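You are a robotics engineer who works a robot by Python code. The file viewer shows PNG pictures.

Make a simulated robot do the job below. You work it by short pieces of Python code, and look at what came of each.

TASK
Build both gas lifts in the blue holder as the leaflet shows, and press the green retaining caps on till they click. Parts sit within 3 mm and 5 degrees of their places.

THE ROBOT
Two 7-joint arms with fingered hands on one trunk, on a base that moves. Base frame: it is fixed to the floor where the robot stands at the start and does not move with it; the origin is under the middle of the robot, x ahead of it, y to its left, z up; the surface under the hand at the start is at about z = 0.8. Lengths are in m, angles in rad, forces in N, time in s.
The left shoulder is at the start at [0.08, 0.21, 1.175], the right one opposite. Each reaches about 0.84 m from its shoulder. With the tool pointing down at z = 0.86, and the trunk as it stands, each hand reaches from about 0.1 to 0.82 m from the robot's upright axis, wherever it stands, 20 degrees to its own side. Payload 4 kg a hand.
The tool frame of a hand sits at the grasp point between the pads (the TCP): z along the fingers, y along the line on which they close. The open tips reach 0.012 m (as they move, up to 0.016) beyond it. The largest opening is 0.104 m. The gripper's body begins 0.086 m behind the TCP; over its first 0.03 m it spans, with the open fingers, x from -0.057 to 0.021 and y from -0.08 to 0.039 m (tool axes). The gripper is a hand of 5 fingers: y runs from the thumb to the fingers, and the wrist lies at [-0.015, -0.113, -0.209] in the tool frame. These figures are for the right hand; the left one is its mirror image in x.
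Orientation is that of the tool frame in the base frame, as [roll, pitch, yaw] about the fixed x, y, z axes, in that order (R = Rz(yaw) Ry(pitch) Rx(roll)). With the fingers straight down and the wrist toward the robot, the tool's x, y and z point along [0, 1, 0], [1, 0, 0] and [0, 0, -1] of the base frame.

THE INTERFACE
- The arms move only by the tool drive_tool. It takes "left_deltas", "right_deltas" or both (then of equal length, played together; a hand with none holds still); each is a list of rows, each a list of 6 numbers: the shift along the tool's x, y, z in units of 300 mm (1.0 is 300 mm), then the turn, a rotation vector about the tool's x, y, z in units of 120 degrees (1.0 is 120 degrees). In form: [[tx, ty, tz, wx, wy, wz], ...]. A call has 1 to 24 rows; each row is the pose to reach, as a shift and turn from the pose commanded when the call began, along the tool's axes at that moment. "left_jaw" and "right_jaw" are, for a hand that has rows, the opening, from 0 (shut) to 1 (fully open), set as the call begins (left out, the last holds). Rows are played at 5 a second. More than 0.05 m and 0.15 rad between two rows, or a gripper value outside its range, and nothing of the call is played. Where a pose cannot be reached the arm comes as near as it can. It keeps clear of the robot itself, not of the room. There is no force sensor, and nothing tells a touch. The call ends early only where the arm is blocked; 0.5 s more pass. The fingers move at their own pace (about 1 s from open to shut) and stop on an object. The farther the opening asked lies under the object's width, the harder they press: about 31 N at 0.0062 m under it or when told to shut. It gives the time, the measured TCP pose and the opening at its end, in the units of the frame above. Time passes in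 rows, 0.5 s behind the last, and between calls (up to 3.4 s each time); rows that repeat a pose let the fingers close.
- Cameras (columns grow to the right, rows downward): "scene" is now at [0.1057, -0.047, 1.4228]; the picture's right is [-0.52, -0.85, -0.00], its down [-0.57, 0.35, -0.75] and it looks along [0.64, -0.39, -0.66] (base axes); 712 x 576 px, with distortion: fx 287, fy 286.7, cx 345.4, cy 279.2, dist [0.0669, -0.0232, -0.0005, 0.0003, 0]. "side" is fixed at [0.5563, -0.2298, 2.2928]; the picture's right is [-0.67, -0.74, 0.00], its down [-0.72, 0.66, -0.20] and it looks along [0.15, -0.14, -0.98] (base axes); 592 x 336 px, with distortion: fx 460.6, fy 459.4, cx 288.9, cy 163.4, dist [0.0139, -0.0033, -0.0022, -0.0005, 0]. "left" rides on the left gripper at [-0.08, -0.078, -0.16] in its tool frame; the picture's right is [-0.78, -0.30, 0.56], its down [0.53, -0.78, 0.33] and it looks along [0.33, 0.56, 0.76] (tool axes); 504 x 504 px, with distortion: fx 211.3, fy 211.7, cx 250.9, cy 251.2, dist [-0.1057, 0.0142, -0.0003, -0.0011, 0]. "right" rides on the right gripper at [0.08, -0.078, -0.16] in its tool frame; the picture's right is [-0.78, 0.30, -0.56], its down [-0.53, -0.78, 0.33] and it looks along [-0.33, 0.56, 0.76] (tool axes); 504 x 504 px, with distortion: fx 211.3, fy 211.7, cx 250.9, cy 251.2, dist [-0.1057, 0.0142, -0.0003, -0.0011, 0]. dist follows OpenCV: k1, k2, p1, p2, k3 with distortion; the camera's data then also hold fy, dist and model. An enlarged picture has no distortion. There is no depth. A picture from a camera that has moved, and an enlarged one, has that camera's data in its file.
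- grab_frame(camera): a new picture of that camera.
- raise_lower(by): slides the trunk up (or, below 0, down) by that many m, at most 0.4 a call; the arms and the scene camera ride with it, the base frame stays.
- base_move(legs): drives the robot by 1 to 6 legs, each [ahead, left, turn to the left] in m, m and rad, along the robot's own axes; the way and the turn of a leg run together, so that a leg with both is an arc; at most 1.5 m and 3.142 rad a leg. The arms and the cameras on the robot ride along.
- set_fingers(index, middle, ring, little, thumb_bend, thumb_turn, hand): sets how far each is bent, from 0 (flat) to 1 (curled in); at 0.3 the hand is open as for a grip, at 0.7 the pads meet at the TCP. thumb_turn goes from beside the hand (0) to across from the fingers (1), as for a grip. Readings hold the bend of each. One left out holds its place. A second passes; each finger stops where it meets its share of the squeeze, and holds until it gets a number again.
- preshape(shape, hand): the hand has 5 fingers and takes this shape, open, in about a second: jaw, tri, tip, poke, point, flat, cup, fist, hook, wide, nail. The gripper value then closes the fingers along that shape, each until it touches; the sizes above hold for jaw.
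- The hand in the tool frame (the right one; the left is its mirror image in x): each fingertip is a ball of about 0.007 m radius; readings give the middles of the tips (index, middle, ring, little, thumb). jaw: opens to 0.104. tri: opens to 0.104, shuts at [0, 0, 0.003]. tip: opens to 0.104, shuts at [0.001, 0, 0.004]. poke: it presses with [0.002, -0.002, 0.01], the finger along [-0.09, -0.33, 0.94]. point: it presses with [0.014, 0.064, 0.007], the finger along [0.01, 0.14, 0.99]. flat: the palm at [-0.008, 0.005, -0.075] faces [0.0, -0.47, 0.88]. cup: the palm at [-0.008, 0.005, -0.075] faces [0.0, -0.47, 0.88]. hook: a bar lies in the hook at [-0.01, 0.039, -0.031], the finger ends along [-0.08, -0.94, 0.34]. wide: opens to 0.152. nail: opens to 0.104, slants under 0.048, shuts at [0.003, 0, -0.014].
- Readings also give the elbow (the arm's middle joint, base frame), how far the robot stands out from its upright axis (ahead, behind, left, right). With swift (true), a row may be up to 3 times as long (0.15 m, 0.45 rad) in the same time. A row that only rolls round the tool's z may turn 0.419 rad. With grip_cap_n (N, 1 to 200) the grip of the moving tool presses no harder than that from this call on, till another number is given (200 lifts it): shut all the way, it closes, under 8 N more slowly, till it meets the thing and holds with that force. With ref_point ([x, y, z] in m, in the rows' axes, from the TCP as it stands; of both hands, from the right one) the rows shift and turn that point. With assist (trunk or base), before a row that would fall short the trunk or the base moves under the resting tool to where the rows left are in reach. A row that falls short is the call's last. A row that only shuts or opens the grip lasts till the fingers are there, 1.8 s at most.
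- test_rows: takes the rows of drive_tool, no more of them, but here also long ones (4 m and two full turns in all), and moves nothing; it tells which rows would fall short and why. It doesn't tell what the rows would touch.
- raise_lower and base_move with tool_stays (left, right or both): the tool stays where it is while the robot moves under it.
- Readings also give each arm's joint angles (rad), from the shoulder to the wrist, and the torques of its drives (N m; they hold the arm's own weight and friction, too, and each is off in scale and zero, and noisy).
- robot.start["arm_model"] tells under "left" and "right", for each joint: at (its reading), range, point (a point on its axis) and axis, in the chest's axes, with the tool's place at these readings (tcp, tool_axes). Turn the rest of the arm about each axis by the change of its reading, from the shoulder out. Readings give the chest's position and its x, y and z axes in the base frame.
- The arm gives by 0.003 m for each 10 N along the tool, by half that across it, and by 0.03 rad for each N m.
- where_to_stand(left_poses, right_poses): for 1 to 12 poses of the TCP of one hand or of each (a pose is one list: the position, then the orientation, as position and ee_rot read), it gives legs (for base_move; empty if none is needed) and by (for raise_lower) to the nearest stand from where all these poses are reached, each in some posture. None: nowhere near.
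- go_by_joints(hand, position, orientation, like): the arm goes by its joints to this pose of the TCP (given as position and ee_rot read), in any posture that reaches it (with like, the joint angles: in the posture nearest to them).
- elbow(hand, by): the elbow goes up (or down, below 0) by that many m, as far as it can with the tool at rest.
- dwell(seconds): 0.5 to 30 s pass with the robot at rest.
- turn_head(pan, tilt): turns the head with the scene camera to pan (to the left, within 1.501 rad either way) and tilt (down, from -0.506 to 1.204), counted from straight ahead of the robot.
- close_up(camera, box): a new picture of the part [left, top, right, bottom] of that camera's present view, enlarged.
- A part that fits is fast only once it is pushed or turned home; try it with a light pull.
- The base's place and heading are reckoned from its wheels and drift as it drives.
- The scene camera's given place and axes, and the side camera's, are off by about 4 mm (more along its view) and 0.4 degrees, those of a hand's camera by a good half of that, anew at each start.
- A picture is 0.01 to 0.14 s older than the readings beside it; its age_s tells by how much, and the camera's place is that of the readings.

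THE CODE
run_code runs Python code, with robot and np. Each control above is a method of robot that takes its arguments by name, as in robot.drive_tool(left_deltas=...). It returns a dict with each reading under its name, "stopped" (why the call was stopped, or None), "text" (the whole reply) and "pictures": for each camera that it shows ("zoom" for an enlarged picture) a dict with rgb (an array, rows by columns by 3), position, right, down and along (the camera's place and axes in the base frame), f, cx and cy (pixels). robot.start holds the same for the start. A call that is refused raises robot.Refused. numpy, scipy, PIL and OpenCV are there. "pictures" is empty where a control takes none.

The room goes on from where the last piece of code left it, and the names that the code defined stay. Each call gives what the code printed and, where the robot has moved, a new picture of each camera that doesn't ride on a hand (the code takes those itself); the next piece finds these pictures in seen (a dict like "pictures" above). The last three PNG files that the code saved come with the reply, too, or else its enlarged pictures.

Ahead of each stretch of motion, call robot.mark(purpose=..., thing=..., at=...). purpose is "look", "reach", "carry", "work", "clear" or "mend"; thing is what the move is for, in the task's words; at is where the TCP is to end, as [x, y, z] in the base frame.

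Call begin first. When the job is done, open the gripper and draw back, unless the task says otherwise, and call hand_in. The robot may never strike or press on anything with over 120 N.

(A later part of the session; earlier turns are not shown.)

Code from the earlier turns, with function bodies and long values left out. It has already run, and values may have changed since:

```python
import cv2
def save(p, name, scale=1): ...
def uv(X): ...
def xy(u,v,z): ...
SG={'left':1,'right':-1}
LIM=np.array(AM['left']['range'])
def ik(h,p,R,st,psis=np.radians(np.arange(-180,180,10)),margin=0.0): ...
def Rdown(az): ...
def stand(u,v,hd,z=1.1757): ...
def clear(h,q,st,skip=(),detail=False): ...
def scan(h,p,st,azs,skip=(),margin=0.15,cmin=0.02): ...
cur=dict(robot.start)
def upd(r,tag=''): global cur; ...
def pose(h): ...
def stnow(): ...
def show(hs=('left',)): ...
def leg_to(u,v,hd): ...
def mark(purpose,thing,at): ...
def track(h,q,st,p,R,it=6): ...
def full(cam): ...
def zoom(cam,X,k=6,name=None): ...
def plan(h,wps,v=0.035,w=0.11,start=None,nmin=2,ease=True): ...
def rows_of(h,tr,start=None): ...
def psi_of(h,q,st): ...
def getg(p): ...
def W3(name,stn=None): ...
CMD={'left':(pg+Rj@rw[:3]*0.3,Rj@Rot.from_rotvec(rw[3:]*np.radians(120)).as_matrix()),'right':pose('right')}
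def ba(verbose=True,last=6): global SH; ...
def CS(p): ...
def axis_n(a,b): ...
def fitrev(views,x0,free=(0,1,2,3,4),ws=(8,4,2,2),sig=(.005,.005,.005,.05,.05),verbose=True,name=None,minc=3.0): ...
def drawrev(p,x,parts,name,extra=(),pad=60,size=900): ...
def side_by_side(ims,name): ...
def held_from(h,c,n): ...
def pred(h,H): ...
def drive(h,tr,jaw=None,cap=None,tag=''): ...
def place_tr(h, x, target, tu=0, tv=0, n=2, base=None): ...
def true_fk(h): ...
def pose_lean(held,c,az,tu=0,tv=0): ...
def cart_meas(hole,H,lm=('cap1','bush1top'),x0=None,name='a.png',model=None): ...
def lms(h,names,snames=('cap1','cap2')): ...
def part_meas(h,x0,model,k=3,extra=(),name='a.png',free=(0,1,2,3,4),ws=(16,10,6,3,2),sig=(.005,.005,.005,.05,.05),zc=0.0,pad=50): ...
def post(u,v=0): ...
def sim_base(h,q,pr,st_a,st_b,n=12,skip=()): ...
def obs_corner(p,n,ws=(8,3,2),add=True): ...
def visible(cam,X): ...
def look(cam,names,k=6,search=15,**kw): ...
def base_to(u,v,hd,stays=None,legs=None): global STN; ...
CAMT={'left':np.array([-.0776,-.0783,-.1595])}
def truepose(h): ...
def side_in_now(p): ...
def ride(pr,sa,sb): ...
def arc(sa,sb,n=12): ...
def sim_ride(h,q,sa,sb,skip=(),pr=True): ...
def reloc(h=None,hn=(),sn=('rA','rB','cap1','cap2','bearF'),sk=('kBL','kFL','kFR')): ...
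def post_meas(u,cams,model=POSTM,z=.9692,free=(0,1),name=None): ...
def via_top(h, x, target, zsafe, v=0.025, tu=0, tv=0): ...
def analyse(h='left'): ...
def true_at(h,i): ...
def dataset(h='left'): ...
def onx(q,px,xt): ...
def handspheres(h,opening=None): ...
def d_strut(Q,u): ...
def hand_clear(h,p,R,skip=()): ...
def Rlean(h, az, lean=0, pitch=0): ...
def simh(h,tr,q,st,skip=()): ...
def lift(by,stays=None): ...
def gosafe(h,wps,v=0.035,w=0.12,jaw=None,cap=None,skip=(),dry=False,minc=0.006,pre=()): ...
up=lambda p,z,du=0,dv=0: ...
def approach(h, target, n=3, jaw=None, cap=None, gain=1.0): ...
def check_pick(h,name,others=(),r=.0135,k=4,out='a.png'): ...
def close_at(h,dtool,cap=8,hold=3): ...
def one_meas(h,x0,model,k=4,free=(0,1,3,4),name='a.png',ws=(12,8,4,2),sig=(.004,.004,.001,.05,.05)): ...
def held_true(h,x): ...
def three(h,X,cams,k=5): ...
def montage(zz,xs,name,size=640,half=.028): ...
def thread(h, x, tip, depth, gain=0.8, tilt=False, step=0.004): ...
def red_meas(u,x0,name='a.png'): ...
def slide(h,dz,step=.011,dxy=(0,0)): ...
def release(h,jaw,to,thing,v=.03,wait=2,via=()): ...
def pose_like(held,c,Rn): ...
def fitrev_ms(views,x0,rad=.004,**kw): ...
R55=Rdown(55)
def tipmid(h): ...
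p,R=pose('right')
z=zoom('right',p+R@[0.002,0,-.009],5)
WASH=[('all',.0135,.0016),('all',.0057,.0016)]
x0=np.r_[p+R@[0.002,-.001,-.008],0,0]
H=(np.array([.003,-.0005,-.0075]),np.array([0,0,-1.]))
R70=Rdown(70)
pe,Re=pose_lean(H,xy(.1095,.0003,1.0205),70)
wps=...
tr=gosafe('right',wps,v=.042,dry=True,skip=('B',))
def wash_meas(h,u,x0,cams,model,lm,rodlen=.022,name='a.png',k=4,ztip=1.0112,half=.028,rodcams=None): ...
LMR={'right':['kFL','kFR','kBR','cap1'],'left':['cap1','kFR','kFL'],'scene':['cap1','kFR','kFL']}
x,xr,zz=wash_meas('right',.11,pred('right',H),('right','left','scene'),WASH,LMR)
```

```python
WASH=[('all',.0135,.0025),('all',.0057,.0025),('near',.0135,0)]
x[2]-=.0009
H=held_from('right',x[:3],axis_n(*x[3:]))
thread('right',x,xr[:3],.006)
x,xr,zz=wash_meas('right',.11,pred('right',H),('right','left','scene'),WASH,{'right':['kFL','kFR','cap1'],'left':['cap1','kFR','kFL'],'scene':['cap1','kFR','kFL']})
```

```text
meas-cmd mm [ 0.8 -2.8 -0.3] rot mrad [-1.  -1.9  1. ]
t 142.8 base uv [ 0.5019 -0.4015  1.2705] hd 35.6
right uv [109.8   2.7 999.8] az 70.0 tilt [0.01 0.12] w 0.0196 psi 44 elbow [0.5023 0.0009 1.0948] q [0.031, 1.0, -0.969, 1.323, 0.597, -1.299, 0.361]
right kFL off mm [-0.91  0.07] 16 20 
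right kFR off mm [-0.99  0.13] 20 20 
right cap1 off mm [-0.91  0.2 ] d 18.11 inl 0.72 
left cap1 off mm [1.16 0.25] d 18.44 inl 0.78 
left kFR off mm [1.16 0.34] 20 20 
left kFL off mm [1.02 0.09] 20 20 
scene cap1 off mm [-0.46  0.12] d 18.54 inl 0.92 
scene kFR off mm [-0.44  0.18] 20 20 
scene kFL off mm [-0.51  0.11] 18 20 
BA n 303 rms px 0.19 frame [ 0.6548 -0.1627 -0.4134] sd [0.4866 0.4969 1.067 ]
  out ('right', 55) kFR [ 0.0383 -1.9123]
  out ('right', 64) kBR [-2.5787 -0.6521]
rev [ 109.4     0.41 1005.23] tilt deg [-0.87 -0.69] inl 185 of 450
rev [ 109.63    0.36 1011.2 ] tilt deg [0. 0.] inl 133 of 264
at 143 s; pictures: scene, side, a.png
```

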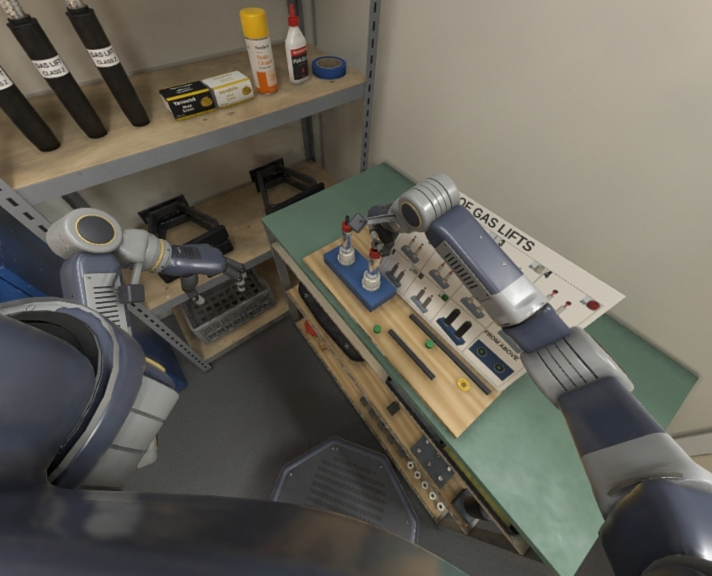

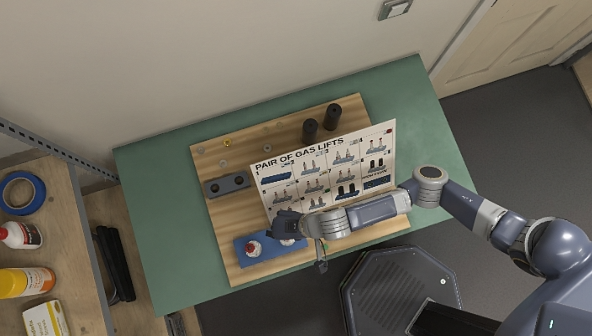

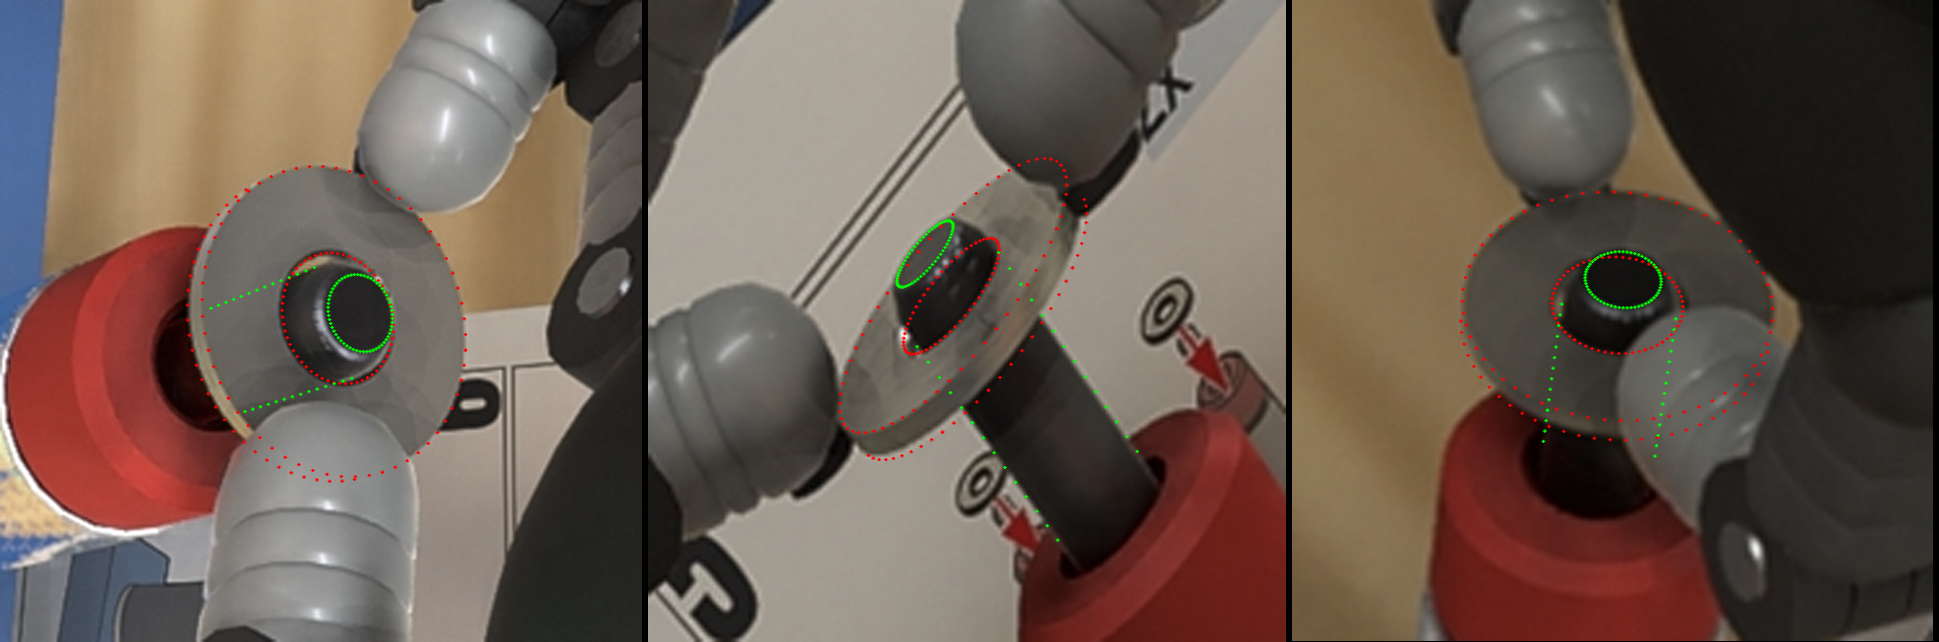

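```python
import time
t=time.time();print(scan('left',xy(0,0,1.0),stand(-.05,-.395,-15,1.27),range(-150,91,15),('A','B')));print(time.time()-t)
for z_ in(1.2,1.25,1.3):
  for hd in(-15,-40):
    st=stand(-.05,-.395,hd,z_);print('--',hd,z_)
    for n in('w2','w1','bearB','w3'):print(n,scan('left',np.r_[W3(n)[:2],.803],st,range(-120,31,15)))
    for u in(0,.11):print(u,scan('left',xy(u,0,1.0),st,range(-150,61,15),('A','B')))
```

```text
 -150:[50,130] -135:[40,130] -120:[30,30] -105:[20,30] -90:[20,20] -75:[10,20] -60:[0,20] -45:[10,20] -30:[10,30] -15:[110,120] 0:[80,130] 15:[100,130] 30:[100,130] 45:[110,130] 60:[110,130] 75:[120,130] 90:[120,130]
0.12117314338684082
-- -15 1.2
w2  -75:[-30,130] -60:[-30,130] -45:[-30,130] -30:[-30,130] -15:[-30,130] 0:[-20,130]
w1  -45:[-30,130] -30:[-30,130] -15:[-30,130] 0:[-30,130] 15:[-30,130] 30:[-30,130]
bearB  -30:[-30,130] -15:[-30,130] 0:[-30,130]
w3 
0  -105:[30,30] -90:[30,30] -75:[30,30] -60:[30,30] -45:[40,40] 0:[90,110] 15:[110,110] 30:[110,120] 45:[120,120] 60:[120,120]
0.11  -150:[50,130] -135:[40,130] -120:[30,120] -105:[20,120] -90:[20,120] -75:[20,120] -60:[20,120] -45:[30,120] -30:[60,120] -15:[80,120] 0:[90,120] 15:[100,120] 30:[110,120] 45:[120,130] 60:[130,130]
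-- -40 1.2
w2  -105:[-30,130] -90:[-20,130] -75:[-20,130] -60:[-20,130] -45:[-20,130] -30:[20,130] -15:[20,130] 0:[20,130]
w1  -75:[-30,130] -60:[-30,130] -45:[-30,130] -30:[-20,130] -15:[-20,130] 0:[-10,130] 15:[-10,130] 30:[0,130]
bearB  -75:[-30,130] -60:[-20,130] -45:[-10,130] -30:[-10,130] -15:[0,130] 0:[0,130]
w3  -90:[10,130] -75:[10,130]
0  15:[110,110]
0.11  -150:[50,120] -135:[40,120] -120:[40,120] -105:[30,110] -90:[30,110] -75:[30,110] -60:[40,110] -45:[60,110] -30:[80,110] -15:[90,110] 0:[100,110] 15:[110,110] 30:[120,120] 45:[120,120] 60:[120,120]
-- -15 1.25
w2  -60:[-30,130] -45:[-30,130] -30:[-30,130] -15:[-30,130] 0:[-20,130]
w1  -30:[-30,130] -15:[-30,130] 0:[-30,130] 15:[-30,130]
bearB 
w3 
0  -150:[50,130] -135:[40,40] -105:[30,30] -90:[20,20] -75:[20,20] -60:[10,20] -45:[0,30] -30:[30,30] -15:[110,120] 0:[90,120] 15:[100,120] 30:[110,120] 45:[110,130] 60:[120,130]
0.11  -150:[40,130] -135:[30,130] -120:[20,130] -105:[10,130] -90:[0,130] -75:[0,130] -60:[10,120] -45:[10,120] -30:[10,120] -15:[60,130] 0:[90,130] 15:[100,130] 30:[110,130] 45:[110,130] 60:[120,130]
-- -40 1.25
w2  -105:[-30,130] -90:[-30,130] -75:[-20,130] -60:[-20,130] -45:[-20,120] -30:[-20,120] -15:[-10,120] 0:[0,120]
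w1  -60:[-30,130] -45:[-30,130] -30:[-20,130] -15:[-20,130] 0:[-20,130] 15:[-10,130] 30:[-10,130]
bearB  -60:[-30,130] -45:[-20,130] -30:[-10,130] -15:[-10,130] 0:[0,130]
w3  -75:[0,130]
0  -150:[120,120] -120:[40,40] -90:[30,30] -75:[30,30] 15:[110,120] 30:[110,120] 45:[110,120] 60:[110,120]
0.11  -150:[50,130] -135:[40,130] -120:[30,120] -105:[20,120] -90:[20,120] -75:[10,120] -60:[10,120] -45:[30,120] -30:[60,120] -15:[90,120] 0:[100,120] 15:[110,120] 30:[110,120] 45:[120,130] 60:[120,130]
-- -15 1.3
w2  -45:[-30,130] -30:[-30,130] -15:[-30,130] 0:[-30,130]
w1 
bearB 
w3 
0  -150:[50,130] -135:[40,130] -120:[30,30] -105:[20,20] -90:[10,20] -75:[0,20] -60:[10,20] -45:[10,130] -30:[10,130] -15:[10,130] 0:[70,130] 15:[90,130] 30:[100,130] 45:[110,130] 60:[110,130]
0.11  -150:[40,130] -135:[20,130] -120:[10,130] -105:[0,130] -90:[0,130] -75:[10,130] -60:[10,130] -45:[10,130] -30:[10,130] -15:[10,130] 0:[70,130] 15:[90,130] 30:[100,130] 45:[110,130] 60:[110,130]
-- -40 1.3
w2  -90:[-30,130] -75:[-30,130] -60:[-30,120] -45:[-30,120] -30:[-20,120] -15:[-10,120] 0:[0,120]
w1  -60:[-30,130] -45:[-30,130] -30:[-30,130] -15:[-30,130] 0:[-30,120] 15:[-20,130] 30:[-20,130]
bearB  -60:[-30,130] -45:[-30,130] -30:[-30,130] -15:[-20,130] 0:[-10,130]
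w3  -75:[-10,130]
0  -150:[50,130] -135:[40,130] -105:[30,30] -75:[10,10] -60:[10,10] 0:[90,130] 15:[100,130] 30:[110,130] 45:[110,130] 60:[110,130]
0.11  -150:[40,130] -135:[30,130] -120:[20,130] -105:[10,130] -90:[0,130] -75:[0,130] -60:[10,130] -45:[10,130] -30:[10,130] -15:[70,130] 0:[90,130] 15:[100,130] 30:[110,130] 45:[110,130] 60:[110,130]
at 143 s; pictures: none, as the robot has not moved
```

```python
def best(h,p,st,azs,psis,skip=()):
    b=(-1,None,None)
    for az in azs:
        for ps,q,m in ik(h,p,Rdown(az),st,np.radians(psis),0.1):
            if abs(q[2])>2.4 or q[1]<-.3:continue
            sc=min(m/.4,(LIM[3,1]-q[3])/.3,(q[3]-.03)/.45,1)
            if sc<=b[0]:continue
            sc=min(sc,clear(h,q,st,skip)/.04)
            if sc>b[0]:b=(sc,az,round(np.degrees(ps)))
    return b
res=[];t=time.time()
for u in(-.055,-.02,.02):
  for hd in(-10,-20,-30,-40,-50):
    for z_ in(1.22,1.26,1.3,1.34):
        st=stand(u,-.398,hd,z_);r_=[best('left',np.r_[W3(n)[:2],.803],st,range(-105,16,15),[30,50,70]) for n in('w2','w1','bearB','w3')]
        r_+=[best('left',xy(k,0,.985),st,range(-150,1,15),[30,50,70],('A','B')) for k in(0,.11)]
        res.append((min(r_[i][0] for i in(0,1,2,4,5)),u,hd,z_,r_))
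print(time.time()-t)
for r_ in sorted(res,key=lambda a:-a[0])[:14]:print('%.2f'%r_[0],r_[1:4],[('%.2f'%a[0],a[1],a[2]) for a in r_[4]])
```

```text
1.740971326828003
0.88 (0.02, -20, 1.26) [('1.00', -60, 30), ('1.00', -15, 30), ('0.88', -15, 30), ('0.26', -60, 30), ('1.00', -60, 30), ('1.00', -150, 70)]
0.79 (-0.02, -30, 1.3) [('1.00', -60, 30), ('1.00', -15, 30), ('0.93', -15, 30), ('0.30', -60, 30), ('0.79', -90, 30), ('1.00', -150, 70)]
0.76 (-0.02, -30, 1.26) [('1.00', -75, 30), ('1.00', -30, 30), ('1.00', -30, 30), ('0.30', -60, 30), ('0.76', -75, 30), ('1.00', -150, 70)]
0.68 (-0.02, -20, 1.22) [('1.00', -60, 30), ('1.00', -30, 30), ('1.00', -15, 30), ('0.30', -60, 30), ('0.68', -75, 30), ('1.00', -150, 70)]
0.67 (-0.055, -40, 1.26) [('1.00', -90, 30), ('1.00', -45, 30), ('1.00', -45, 30), ('0.56', -75, 70), ('0.67', -90, 30), ('1.00', -150, 70)]
0.67 (-0.02, -40, 1.34) [('1.00', -60, 30), ('1.00', -15, 30), ('1.00', -15, 30), ('0.30', -60, 50), ('0.67', 0, 70), ('1.00', -150, 70)]
0.65 (0.02, -20, 1.22) [('1.00', -75, 30), ('1.00', -30, 30), ('1.00', -30, 30), ('0.30', -60, 30), ('0.65', -60, 30), ('1.00', -150, 70)]
0.64 (-0.055, -40, 1.34) [('1.00', -60, 30), ('1.00', -15, 30), ('0.82', -15, 30), ('-0.07', -45, 70), ('0.64', -120, 30), ('1.00', -150, 50)]
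0.64 (-0.055, -30, 1.22) [('1.00', -75, 30), ('1.00', -45, 30), ('1.00', -45, 30), ('0.30', -60, 30), ('0.64', -75, 30), ('1.00', -150, 70)]
0.61 (-0.055, -30, 1.26) [('1.00', -75, 30), ('1.00', -30, 30), ('1.00', -30, 30), ('0.30', -60, 70), ('0.61', -105, 30), ('1.00', -150, 70)]
0.61 (-0.055, -40, 1.3) [('1.00', -75, 30), ('1.00', -45, 30), ('1.00', -30, 30), ('0.30', -60, 30), ('0.61', -105, 30), ('1.00', -150, 70)]
0.61 (-0.02, -30, 1.22) [('1.00', -75, 30), ('1.00', -45, 30), ('1.00', -45, 30), ('0.56', -75, 50), ('0.61', -60, 30), ('1.00', -150, 70)]
0.60 (0.02, -30, 1.3) [('1.00', -60, 30), ('1.00', -15, 30), ('1.00', -15, 30), ('0.30', -60, 30), ('0.60', -135, 50), ('1.00', -150, 70)]
0.58 (0.02, -30, 1.22) [('1.00', -75, 30), ('1.00', -45, 30), ('1.00', -45, 30), ('0.56', -75, 30), ('0.58', -60, 30), ('1.00', -150, 70)]
at 143 s; pictures: none, as the robot has not moved
```

```python
res=[]
for u in(-.01,.01,.03,.05,.07):
  for hd in(-16,-20,-24,-28):
    for z_ in(1.25,1.27):
        st=stand(u,-.398,hd,z_);r_=[best('left',np.r_[W3(n)[:2],.803],st,range(-90,16,10),[20,30,40]) for n in('w2','w1','bearB')]
        r_+=[best('left',xy(k,0,.985),st,range(-100,1,10),[10,20,30,40],('A','B')) for k in(0,.11)]
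        res.append((min(a[0] for a in r_),u,hd,z_,r_))
for r_ in sorted(res,key=lambda a:-a[0])[:12]:print('%.2f'%r_[0],r_[1:4],[('%.2f'%a[0],a[1],a[2]) for a in r_[4]])
for S in[(0.02,-.398,-22,1.27),(0.0,-.398,-22,1.27),(0.03,-.398,-24,1.27)]:
    st=stand(*S);print(S)
    for n in('w2','w1','bearB'):print(n,scan('left',np.r_[W3(n)[:2],.803],st,range(-90,31,10)))
    for u in(0,.11):print(u,scan('left',xy(u,0,.985),st,range(-110,11,10),('A','B')))
    print('R bearF',scan('right',np.r_[W3('bearF')[:2],.803],st,range(-90,121,15)))
    for u in(0,.11):print('R',u,scan('right',xy(u,0,.985),st,range(0,121,15),('A','B')))
```

```text
0.98 (0.01, -24, 1.27) [('1.00', -60, 20), ('1.00', -20, 20), ('1.00', -10, 20), ('0.98', -70, 30), ('1.00', -100, 40)]
0.94 (0.07, -20, 1.25) [('1.00', -60, 20), ('1.00', -20, 20), ('1.00', -20, 20), ('0.94', -80, 40), ('1.00', -100, 40)]
0.92 (0.05, -20, 1.27) [('1.00', -60, 20), ('1.00', -10, 20), ('0.95', -10, 20), ('0.92', -70, 30), ('1.00', -100, 40)]
0.92 (0.01, -20, 1.25) [('1.00', -60, 20), ('1.00', -20, 20), ('0.95', -10, 20), ('0.92', -60, 30), ('1.00', -100, 40)]
0.90 (0.07, -16, 1.25) [('1.00', -60, 20), ('1.00', -10, 20), ('0.94', -10, 30), ('0.90', -50, 30), ('1.00', -100, 40)]
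0.90 (0.03, -20, 1.25) [('1.00', -60, 20), ('1.00', -20, 20), ('1.00', -10, 20), ('0.90', -60, 30), ('1.00', -100, 40)]
0.89 (0.07, -20, 1.27) [('1.00', -60, 20), ('1.00', -10, 20), ('1.00', -10, 30), ('0.89', -90, 40), ('1.00', -100, 40)]
0.88 (0.01, -24, 1.25) [('1.00', -70, 20), ('1.00', -30, 20), ('1.00', -30, 20), ('0.88', -60, 30), ('1.00', -100, 40)]
0.88 (-0.01, -24, 1.27) [('1.00', -60, 20), ('1.00', -20, 20), ('0.92', -10, 20), ('0.88', -60, 20), ('1.00', -100, 40)]
0.87 (0.05, -20, 1.25) [('1.00', -60, 20), ('1.00', -20, 20), ('1.00', -20, 20), ('0.87', -60, 30), ('1.00', -100, 40)]
0.86 (-0.01, -28, 1.27) [('1.00', -70, 20), ('1.00', -30, 20), ('1.00', -30, 20), ('0.86', -80, 30), ('1.00', -100, 40)]
0.86 (-0.01, -28, 1.25) [('1.00', -80, 20), ('1.00', -40, 20), ('1.00', -40, 20), ('0.86', -70, 30), ('1.00', -100, 40)]
(0.02, -0.398, -22, 1.27)
w2  -80:[-30,130] -70:[-30,130] -60:[-30,130] -50:[-30,130] -40:[-20,130] -30:[-20,130] -20:[-10,130] -10:[0,120] 0:[0,120] 10:[10,130]
w1  -40:[-30,130] -30:[-30,130] -20:[-30,130] -10:[-30,130] 0:[-30,130] 10:[-20,130] 20:[-20,130] 30:[-20,130]
bearB  -40:[-30,130] -30:[-30,130] -20:[-30,130] -10:[-10,130] 0:[0,130] 10:[40,120]
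0  -110:[40,40] -100:[30,30] -90:[20,30] -80:[20,30] -70:[10,30] -60:[10,30] -50:[10,30] -40:[10,130] -30:[10,130] -20:[10,130] -10:[10,130] 0:[70,130] 10:[90,130]
0.11  -110:[20,130] -100:[20,130] -90:[10,130] -80:[0,130] -70:[0,130] -60:[0,130] -50:[10,130] -40:[10,130] -30:[10,130] -20:[10,130] -10:[70,130] 0:[80,130] 10:[90,130]
R bearF  -90:[0,120]
R 0  0:[20,130] 15:[20,130] 30:[20,130] 45:[10,130] 60:[10,130] 75:[10,130] 90:[10,130] 105:[10,130] 120:[20,130]
R 0.11  0:[10,130] 15:[10,130] 30:[10,130] 45:[10,130] 60:[0,130] 75:[10,130] 90:[20,130] 105:[30,130] 120:[40,130]
(0.0, -0.398, -22, 1.27)
w2  -80:[-30,130] -70:[-30,130] -60:[-30,130] -50:[-30,130] -40:[-30,130] -30:[-20,130] -20:[-10,130] -10:[-10,130] 0:[0,130] 10:[10,130]
w1  -40:[-30,130] -30:[-30,130] -20:[-30,130] -10:[-30,130] 0:[-30,130] 10:[-30,130] 20:[-30,130] 30:[-30,130]
bearB  -30:[-30,130] -20:[-30,130] -10:[-30,130] 0:[-20,130] 10:[30,120]
0  -110:[30,30] -100:[30,30] -90:[20,30] -80:[20,30] -70:[10,30] -60:[10,30] -50:[10,30] -40:[10,130] -30:[10,130] -20:[10,130] -10:[10,130] 0:[80,130] 10:[90,130]
0.11  -110:[20,130] -100:[10,130] -90:[0,130] -80:[0,130] -70:[0,130] -60:[0,130] -50:[10,130] -40:[10,130] -30:[10,130] -20:[10,130] -10:[70,130] 0:[80,130] 10:[90,130]
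R bearF  -90:[-10,120]
R 0  0:[20,130] 15:[20,130] 30:[10,130] 45:[10,130] 60:[10,130] 75:[10,130] 90:[10,130] 105:[10,130] 120:[30,130]
R 0.11  0:[10,130] 15:[10,130] 30:[10,130] 45:[0,130] 60:[0,130] 75:[10,130] 90:[20,130] 105:[30,130] 120:[40,130]
(0.03, -0.398, -24, 1.27)
w2  -80:[-30,130] -70:[-30,130] -60:[-30,130] -50:[-20,130] -40:[-20,130] -30:[-10,130] -20:[-10,120] -10:[0,120] 0:[10,120] 10:[10,120]
w1  -40:[-30,130] -30:[-30,130] -20:[-30,130] -10:[-30,130] 0:[-20,130] 10:[-10,130] 20:[-10,130] 30:[0,130]
bearB  -40:[-30,130] -30:[-30,130] -20:[-10,130] -10:[0,130] 0:[10,130] 10:[30,130]
0  -110:[40,40] -100:[30,40] -90:[30,40] -80:[20,30] -70:[20,30] -60:[10,30] -50:[10,30] -40:[10,130] -30:[10,130] -10:[10,130] 0:[70,130] 10:[90,130]
0.11  -110:[20,130] -100:[20,130] -90:[10,130] -80:[0,130] -70:[0,130] -60:[0,130] -50:[10,130] -40:[10,130] -30:[10,130] -20:[10,130] -10:[70,130] 0:[90,130] 10:[90,130]
R bearF  -90:[0,120]
R 0  0:[30,130] 15:[20,130] 30:[20,130] 45:[20,130] 60:[10,130] 75:[10,130] 90:[10,130] 105:[10,130] 120:[20,130]
R 0.11  0:[10,130] 15:[10,130] 30:[10,130] 45:[10,130] 60:[0,130] 75:[0,130] 90:[20,130] 105:[30,130] 120:[40,130]
at 143 s; pictures: none, as the robot has not moved
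```

```python
z=zoom('side',W3('bearF'),4);a=np.asarray(z['rgb']);
z2=zoom('scene',xy(.36,0,.815),3);
side_by_side([cv2.resize(a,(1184,672)),cv2.resize(np.asarray(z2['rgb']),(830,672))],'a.png')
pF=np.r_[W3('bearF')[:2],.806]
for az in range(-120,121,15):print(az,{k:round(d*1000) for k,d in hand_clear('right',pF,Rdown(az)).items() if d<.06})
```

```text
-120 {'leaf': -4, 'board': 16}
-105 {'leaf': 6, 'board': 16}
-90 {'leaf': 22, 'board': 16}
-75 {'leaf': 19, 'board': 16}
-60 {'leaf': 12, 'board': 16}
-45 {'leaf': 6, 'board': 16}
-30 {'leaf': 3, 'board': 16}
-15 {'leaf': 1, 'board': 16}
0 {'leaf': 1, 'board': 16}
15 {'leaf': 0, 'board': 16}
30 {'leaf': 1, 'board': 16}
45 {'leaf': 4, 'board': 16}
60 {'leaf': 4, 'board': 16}
75 {'leaf': 5, 'board': 16}
90 {'leaf': 8, 'board': 16}
105 {'leaf': 14, 'board': 16}
120 {'leaf': 13, 'board': 16}
at 143 s; pictures: none, as the robot has not moved
```

```python
import os; print(os.getcwd(),os.path.getmtime('a.png'),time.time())
```

```text
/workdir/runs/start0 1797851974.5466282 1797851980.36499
at 143 s; pictures: none, as the robot has not moved
```

View /workdir/runs/start0/a.png

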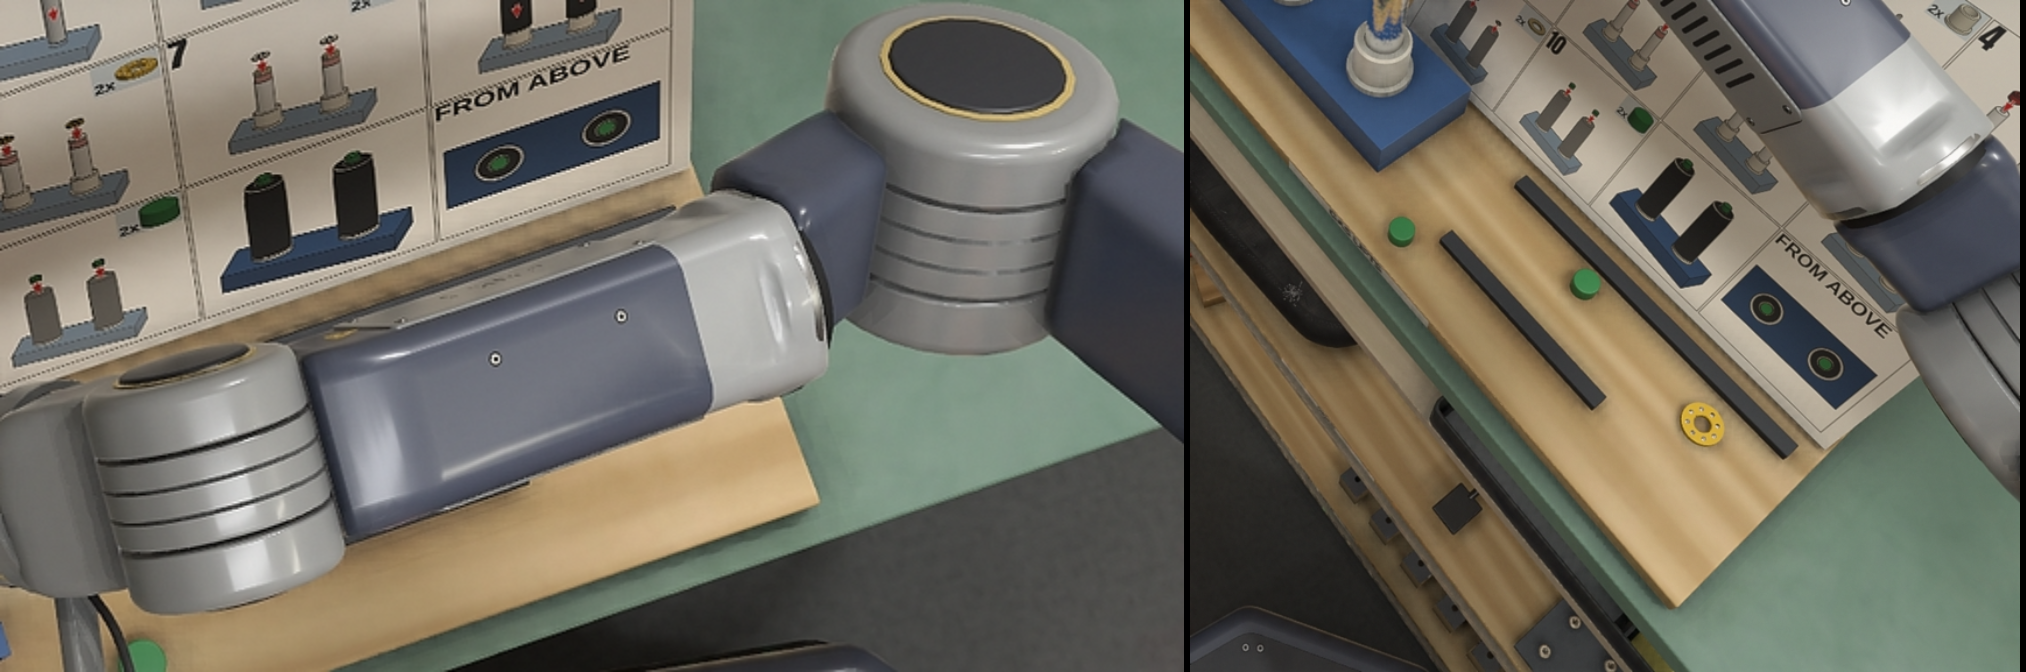

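```python
S1=(0.01,-.398,-23);sa=stnow();sb=stand(*S1,sa[3])
p0,R0=CMD['right'];p0=p0-[0,0,.016]
for pk,az in[(xy(.40,-.015,.98),88),(xy(.40,0,.96),85),(xy(.39,-.0,.99),90)]:
    tr=plan('right',[(up(p0,.04),R0),(up(p0,.048,.06),R0),(pk,Rdown(az))],.04,start=(p0,R0));q=simh('right',tr,cur['right_joint angles'],sa,('B',))
    sim_ride('right',q,sa,sb,pr=False);p_,R_=ride(tr[-1],sa,sb);print(np.round(uv(p_),3))
    c=p_+R_@CAMT['right'];ax=R_@np.array([-.33,.56,.76])
    for u in(0,.11):d=xy(u,0,1.015)-c;print('  view',np.degrees(np.arccos(d@ax/np.linalg.norm(d))).round(),np.linalg.norm(d).round(3))
sim_ride('left',np.array(cur['left_joint angles']),sa,sb)
print(leg_to(*S1))
```

```text
rows 11 err 0.0000 lim 0.34 psi 23 q [ 1.19  0.4  -1.22  2.14  0.83 -1.67 -0.47] {'A': 0.061}
      hand {}
right ride {'table': 0.082, 'body': 0.098}
[ 0.287 -0.11   0.98 ]
  view 50.0 0.356
  view 36.0 0.288
rows 11 err 0.0000 lim 0.39 psi 21 q [ 1.25  0.35 -1.26  2.09  0.77 -1.62 -0.52] {'table': 0.076, 'A': 0.061}
      hand {}
right ride {'leaf': 0.087, 'table': 0.076, 'body': 0.087}
[ 0.3   -0.102  0.96 ]
  view 55.0 0.349
  view 42.0 0.276
rows 10 err 0.0000 lim 0.36 psi 27 q [ 1.07  0.51 -1.13  2.08  0.91 -1.65 -0.44] {'A': 0.061}
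      hand {}
right ride {'table': 0.094}
[ 0.294 -0.093  0.99 ]
  view 49.0 0.359
  view 36.0 0.287
[[-0.004 -0.338  0.972  0.502 -0.402]
 [-0.069 -0.282  0.972  0.416 -0.439]
 [-0.123 -0.216  0.972  0.325 -0.46 ]
 [-0.164 -0.141  0.972  0.232 -0.463]
 [-0.189 -0.06   0.972  0.14  -0.45 ]
 [-0.199  0.067  0.972  0.01  -0.398]]
left ride {'shelf': 0.01}
[0.06010760393780223, 0.5105622706141493, -1.0228238073269482]
at 143 s; pictures: none, as the robot has not moved
```

```python
def simq(h,wps,q,st,start,skip=(),v=.04,lab=''):
    tr=plan(h,wps,v,start=start);Dm={};mm=9;em=0;j=0
    for p,R in tr:
        q,e=track(h,q,st,p,R);em=max(em,e);m=np.minimum(q-LIM[:,0],LIM[:,1]-q)
        if m.min()<mm:mm=m.min();j=m.argmin()
        for k,d in list(clear(h,q,st,skip,True).items())+[('h'+k,d) for k,d in hand_clear(h,p,R,skip).items() if k!='board']:Dm[k]=min(Dm.get(k,9),d)
    print('  ',lab,'rows',len(tr),'err %.3f'%em,'lim j%d %.2f'%(j,mm),'psi %.0f'%psi_of(h,q,st),{k:round(float(d)*1000) for k,d in Dm.items() if d<.05})
    return q,tr[-1]
def P(n,z):return np.r_[W3(n)[:2],z]
for S in[(0.01,-.398,-23),(0.035,-.398,-22),(0.06,-.398,-22)]:
    sb=stand(*S,sa[3]);print(S)
    rd=ride((xy(-.075,.03,1.0),Rdown(-50)),sb,sa)
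    q,e=simq('left',[rd],np.array(cur['left_joint angles']),sa,CMD['left'],lab='tuck');sim_ride('left',q,sa,sb,pr=False);e=ride(e,sa,sb)
    for n,az,azp in(('w2',-45,-55),('bearB',-25,-55),('w1',-25,-55)):
        q,e=simq('left',[(xy(-.06,.2,.93),Rdown((az-50)/2)),(P(n,.84),Rdown(az)),(P(n,.803),Rdown(az))],q,sb,e,lab=n)
        q,e=simq('left',[(P(n,.84),Rdown(az)),(xy(-.06,.2,.95),Rdown((az+azp)/2)),(xy(-.03,.06,1.02),Rdown(azp)),(xy(0,0,1.013),Rdown(azp)),(xy(0,0,.985),Rdown(azp))],q,sb,e,('A',),lab='->A')
        q,e=simq('left',[(xy(0,0,1.02),Rdown(azp)),(xy(-.04,.05,1.02),Rdown(azp))],q,sb,e,('A',),lab='off')
```

```text
(0.01, -0.398, -23)
   tuck rows 5 err 0.000 lim j5 0.15 psi 15 {}
left ride {'shelf': 0.093, 'A': 0.027, 'body': 0.069}
   w2 rows 11 err 0.000 lim j5 0.26 psi 38 {}
   ->A rows 13 err 0.000 lim j5 0.25 psi 11 {'shelf': 42, 'body': 50}
   off rows 4 err 0.000 lim j3 0.25 psi 26 {'shelf': 50}
   bearB rows 13 err 0.000 lim j5 0.32 psi 42 {'leaf': 24, 'hleaf': 24}
   ->A rows 15 err 0.000 lim j3 0.26 psi 13 {'leaf': 20, 'shelf': 39, 'hleaf': 20}
   off rows 4 err 0.000 lim j3 0.25 psi 27 {'shelf': 47}
   w1 rows 12 err 0.000 lim j5 0.34 psi 41 {'shelf': 49, 'wall': 49, 'hwall': 49}
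   ->A rows 14 err 0.000 lim j3 0.26 psi 14 {'shelf': 37, 'wall': 49, 'hwall': 49}
   off rows 4 err 0.000 lim j3 0.25 psi 27 {'shelf': 45}
(0.035, -0.398, -22)
   tuck rows 5 err 0.000 lim j5 0.15 psi 15 {}
left ride {'A': 0.03, 'body': 0.071}
   w2 rows 11 err 0.000 lim j5 0.24 psi 38 {}
   ->A rows 13 err 0.000 lim j5 0.22 psi 9 {'body': 41}
   off rows 4 err 0.000 lim j5 0.23 psi 26 {}
   bearB rows 13 err 0.000 lim j5 0.31 psi 42 {'leaf': 24, 'hleaf': 24}
   ->A rows 15 err 0.000 lim j5 0.24 psi 11 {'leaf': 20, 'body': 49, 'hleaf': 20}
   off rows 4 err 0.000 lim j3 0.24 psi 27 {}
   w1 rows 12 err 0.000 lim j5 0.33 psi 41 {'wall': 49, 'hwall': 49}
   ->A rows 14 err 0.000 lim j3 0.25 psi 13 {'wall': 49, 'hwall': 49}
   off rows 4 err 0.000 lim j3 0.24 psi 28 {}
(0.06, -0.398, -22)
   tuck rows 5 err 0.000 lim j5 0.15 psi 16 {}
left ride {'A': 0.034, 'body': 0.071}
   w2 rows 11 err 0.000 lim j5 0.21 psi 37 {}
   ->A rows 13 err 0.000 lim j5 0.18 psi 7 {'body': 30}
   off rows 4 err 0.000 lim j5 0.19 psi 26 {}
   bearB rows 13 err 0.000 lim j5 0.29 psi 42 {'leaf': 24, 'hleaf': 24}
   ->A rows 15 err 0.000 lim j5 0.20 psi 9 {'leaf': 20, 'body': 38, 'hleaf': 20}
   off rows 4 err 0.000 lim j5 0.22 psi 28 {}
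   w1 rows 12 err 0.000 lim j5 0.31 psi 41 {'wall': 49, 'hwall': 49}
   ->A rows 14 err 0.000 lim j0 0.18 psi 12 {'wall': 49, 'body': 47, 'hwall': 49}
   off rows 4 err 0.000 lim j5 0.22 psi 28 {}
at 143 s; pictures: none, as the robot has not moved
```

```python
def drive2(trs,jaws={},cap=None):
    n=max(len(t) for t in trs.values());kw={};assert n<=24
    for h,t in trs.items():
        t=list(t)+[t[-1]]*(n-len(t));kw[h+'_deltas']=rows_of(h,t,CMD[h])
        if h in jaws:kw[h+'_jaw']=float(jaws[h])
    if cap:kw['grip_cap_n']=cap
    r=upd(robot.drive_tool(**kw))
    if r.get('stopped'):print(r['text'])
    for h,t in trs.items():CMD[h]=t[-1];print(h,'meas-cmd',np.round((uv(pose(h)[0])-uv(CMD[h][0]))*1000,1))
    show(tuple(trs))
slide('right',.016,step=.008)
S1=(0.025,-.398,-23);sa=stnow();sb=stand(*S1,sa[3])
p0,R0=CMD['right'];pre=[(p0+[0,0,.0003*(i+1)],R0) for i in range(2)]
pk=(xy(.39,-.005,.99),Rdown(90))
trR=pre+plan('right',[(up(p0,.04),R0),(up(p0,.048,.06),R0),pk],.038,start=pre[-1]);q=simh('right',trR,cur['right_joint angles'],sa,('B',));sim_ride('right',q,sa,sb,pr=False)
rd=ride((xy(-.10,.06,.98),Rdown(-48)),sb,sa);trL=plan('left',[rd],.02,w=.06,start=CMD['left']);trL=[CMD['left']]*max(0,len(trR)-len(trL))+trL
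q=simh('left',trL,cur['left_joint angles'],sa);sim_ride('left',q,sa,sb,pr=False);print(len(trL),len(trR))
x,xr,zz=wash_meas('right',.11,pred('right',H),('right','left','scene'),WASH,{'left':['cap1','kFR','kFL'],'right':['kFL','kFR','cap1'],'scene':['cap1','kFR','kFL']},rodlen=.014)
```

```text
meas-cmd mm [-0.8 -1.8 -0.3] rot mrad [-1.  -1.9  1. ]
t 143.5 base uv [ 0.502  -0.4015  1.2705] hd 35.6
right uv [108.3   3.7 983.8] az 70.0 tilt [0.01 0.12] w 0.0196 psi 44 elbow [ 0.5033 -0.0056  1.0921] q [0.031, 0.969, -0.979, 1.307, 0.578, -1.262, 0.356]
rows 13 err 0.0000 lim 0.35 psi 26 q [ 1.07  0.49 -1.14  2.09  0.9  -1.66 -0.43] {'A': 0.056}
      hand {}
right ride {'table': 0.092}
rows 13 err 0.0000 lim 0.15 psi 16 q [ 1.51  0.31 -0.98  2.12  0.77 -1.75 -0.57] {'body': 0.071}
      hand {}
left ride {'A': 0.054, 'body': 0.071}
13 13
left cap1 off mm [1.13 0.31] d 18.43 inl 0.78 
left kFR off mm [1.12 0.39] 20 20 
left kFL off mm [0.93 0.19] 20 20 
right kFL off mm [-0.29 -0.11] 16 20 
right kFR off mm [0.01 0.11] 20 20 
right cap1 off mm [0.27 0.32] d 18.17 inl 0.70 
scene cap1 off mm [-0.38  0.22] d 18.54 inl 0.93 
scene kFR off mm [-0.37  0.26] 20 20 
scene kFL off mm [-0.47  0.19] 18 20 
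BA n 312 rms px 0.19 frame [ 0.6548 -0.1627 -0.4133] sd [0.4832 0.4927 1.0583]
  out ('right', 55) kFR [ 0.03   -1.9072]
  out ('right', 64) kBR [-2.5999 -0.6511]
rev [108.62   0.08 988.72] tilt deg [-1.   -0.48] inl 159 of 450
rev [ 109.      0.55 1011.2 ] tilt deg [0. 0.] inl 131 of 264
at 144 s; pictures: scene, side, a.png
```

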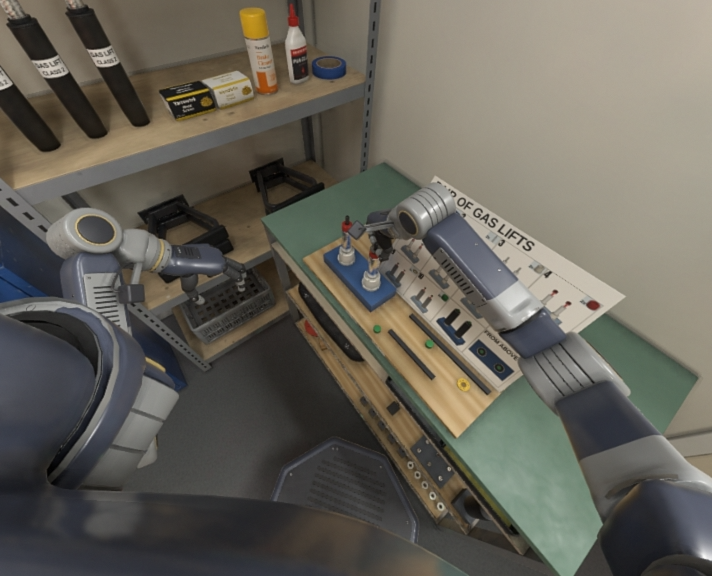

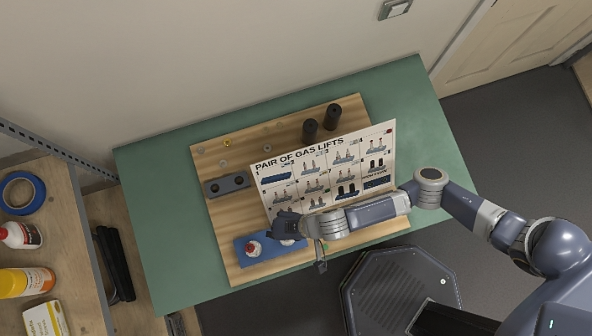

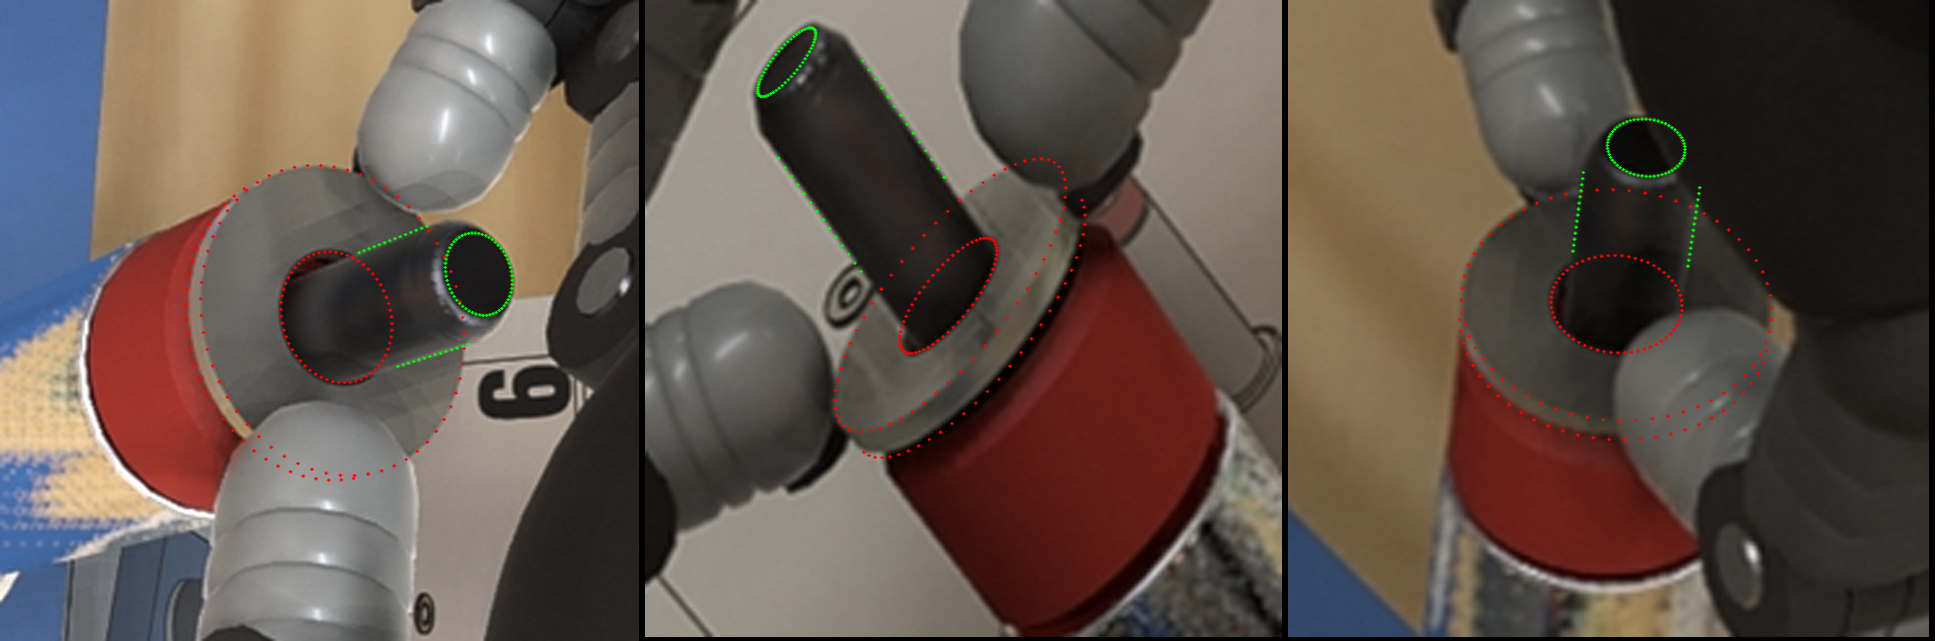

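```python
mark('clear','first grey washer',pk[0])
drive2({'right':trR,'left':trL},{'right':.038/.104})
zz=three('scene',xy(.11,0,.99),('scene','right','left'),6)
x=fitrev_ms([(CS(z_),WASH) for z_ in zz[:1]],np.r_[xy(.1095,0,.9872),0,0],ws=(6,4,2));montage(zz,[(x,WASH)],'a.png')
```

```text
right meas-cmd [-0.8 -3.2 -1.3]
left meas-cmd [-0.3  3.4  0.6]
t 148.0 base uv [ 0.5019 -0.4016  1.2692] hd 35.6
right uv [389.2  -8.2 988.7] az 90.2 tilt [0.03 0.  ] w 0.0376 psi 27 elbow [ 0.7009 -0.108   1.0037] q [1.1, 0.496, -1.164, 2.107, 0.911, -1.653, -0.436]
left uv [  45.6 -266.3  980.6] az 10.3 tilt [ 0.55 -0.17] w 0.0694 psi 15 elbow [ 0.2217 -0.5157  0.9784] q [1.494, 0.307, -0.965, 2.128, 0.777, -1.766, -0.562]
rev [106.34   3.13 982.57] tilt deg [0.24 0.06] inl 93 of 150
at 148 s; pictures: scene, side, a.png
```

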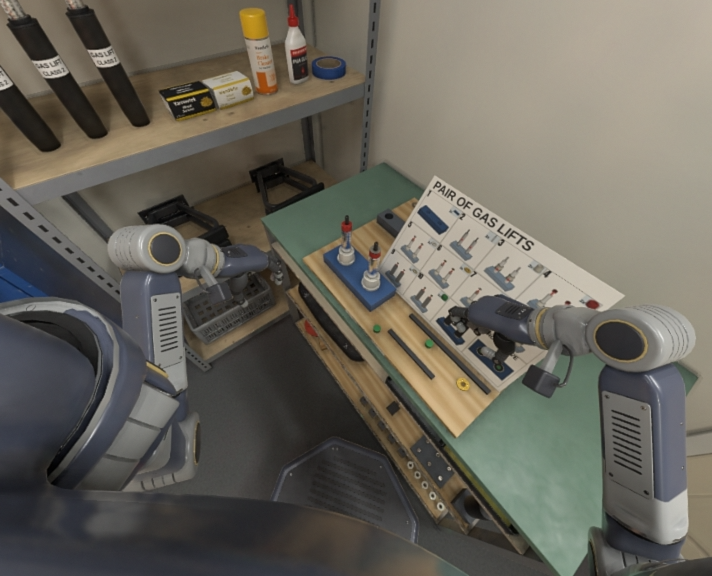

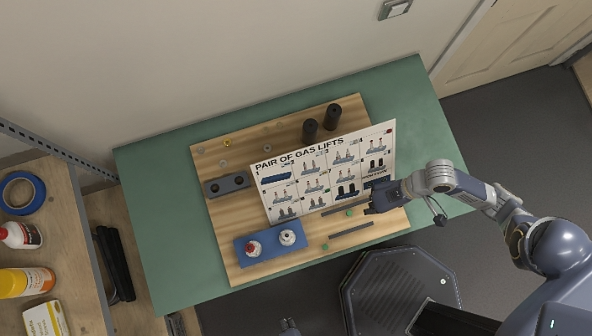

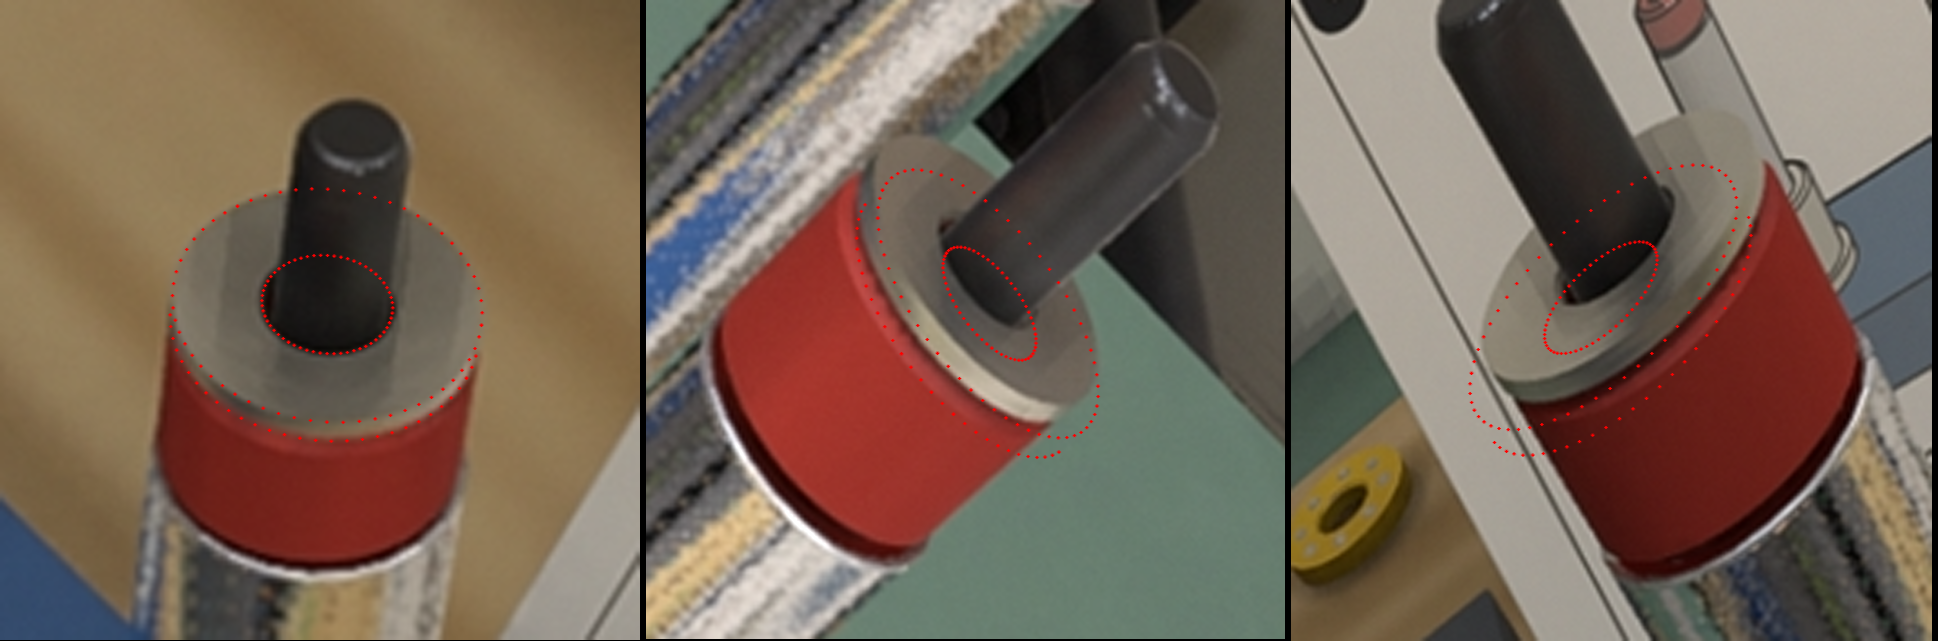

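```python
sa=stnow();sb=stand(*S1,sa[3])
for h in SG:sim_ride(h,np.array(cur[h+'_joint angles']),sa,sb,pr=False)
mark('reach','second grey washer',ride(CMD['left'],sa,sb)[0])
base_to(*S1)
save(full('scene'),'b.png')
reloc('left',('w1','w2','bearB','rA','rB'),sn=('rA','rB','cap1','cap2','bearF','w2'))
```

```text
left ride {'A': 0.053, 'body': 0.07}
right ride {'table': 0.092}
t 151.1 base uv [ 0.0251 -0.4025  1.2699] hd -22.2
left uv [-106.    53.4  981.5] az -47.2 tilt [ 0.2  -0.52] w 0.0694 psi 15 elbow [-0.2162 -0.2243  0.9798] q [1.496, 0.305, -0.965, 2.128, 0.777, -1.766, -0.562]
right uv [297.8 -97.2 990.1] az 32.7 tilt [0.02 0.19] w 0.0376 psi 27 elbow [ 0.3832 -0.4144  1.0038] q [1.098, 0.494, -1.166, 2.107, 0.908, -1.651, -0.435]
left meas-cmd [ 0.2 -0.4  1.5] [0.4 9.7 0.5]
right meas-cmd [-3.3 -0.7  0.1] [-1.6 -2.9  8.8]
scene rA off mm [7.18 2.19] d 29.09 inl 1.00 
scene rB off mm [7.28 1.51] d 29.08 inl 1.00 
scene cap1 off mm [ 4.67 -0.13] d 18.25 inl 0.82 
scene cap2 off mm [ 5.43 -1.4 ] d 17.91 inl 0.88 
scene bearF off mm [  9.33 -12.84] d 9.79 inl 0.38 REJ
scene w2 off mm [7.94 1.73] d 11.52 inl 0.88 
BA n 317 rms px 0.19 frame [ 0.6542 -0.1682 -0.4225] sd [0.745  0.8194 1.4051]
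  out ('right', 55) kFR [ 0.0352 -1.9062]
  out ('right', 64) kBR [-2.6084 -0.6467]
scene kBL off mm [-0.28 -0.13] 20 20 
scene kFL off mm [0.09 0.12] 20 20 
scene kFR off mm [-0.03  0.03] 20 20 
w1 fail
left w2 off mm [-1.97  2.71] d 12.57 inl 0.31 REJ
left bearB off mm [ 1.56 -3.07] d 10.47 inl 0.18 REJ
left rA off mm [0.52 0.37] d 29.13 inl 0.37 REJ
left rB off mm [0.57 0.51] d 29.15 inl 1.00 
BA n 321 rms px 0.19 frame [ 0.6544 -0.1683 -0.4227] sd [0.6638 0.7029 1.3618]
('left', 68) true-given (tool axes) [ 2.8 -1.4  0.6] true cam in read tool [ -78.4  -77.6 -158.9] rot [-0.2  0.1  0. ]
('scene', 68) [0.04 0.04 0.09 0.21 0.04 0.09]
  out ('right', 55) kFR [ 0.0565 -1.8875]
  out ('right', 64) kBR [-2.6431 -0.6676]
at 151 s; pictures: scene, side, b.png
```

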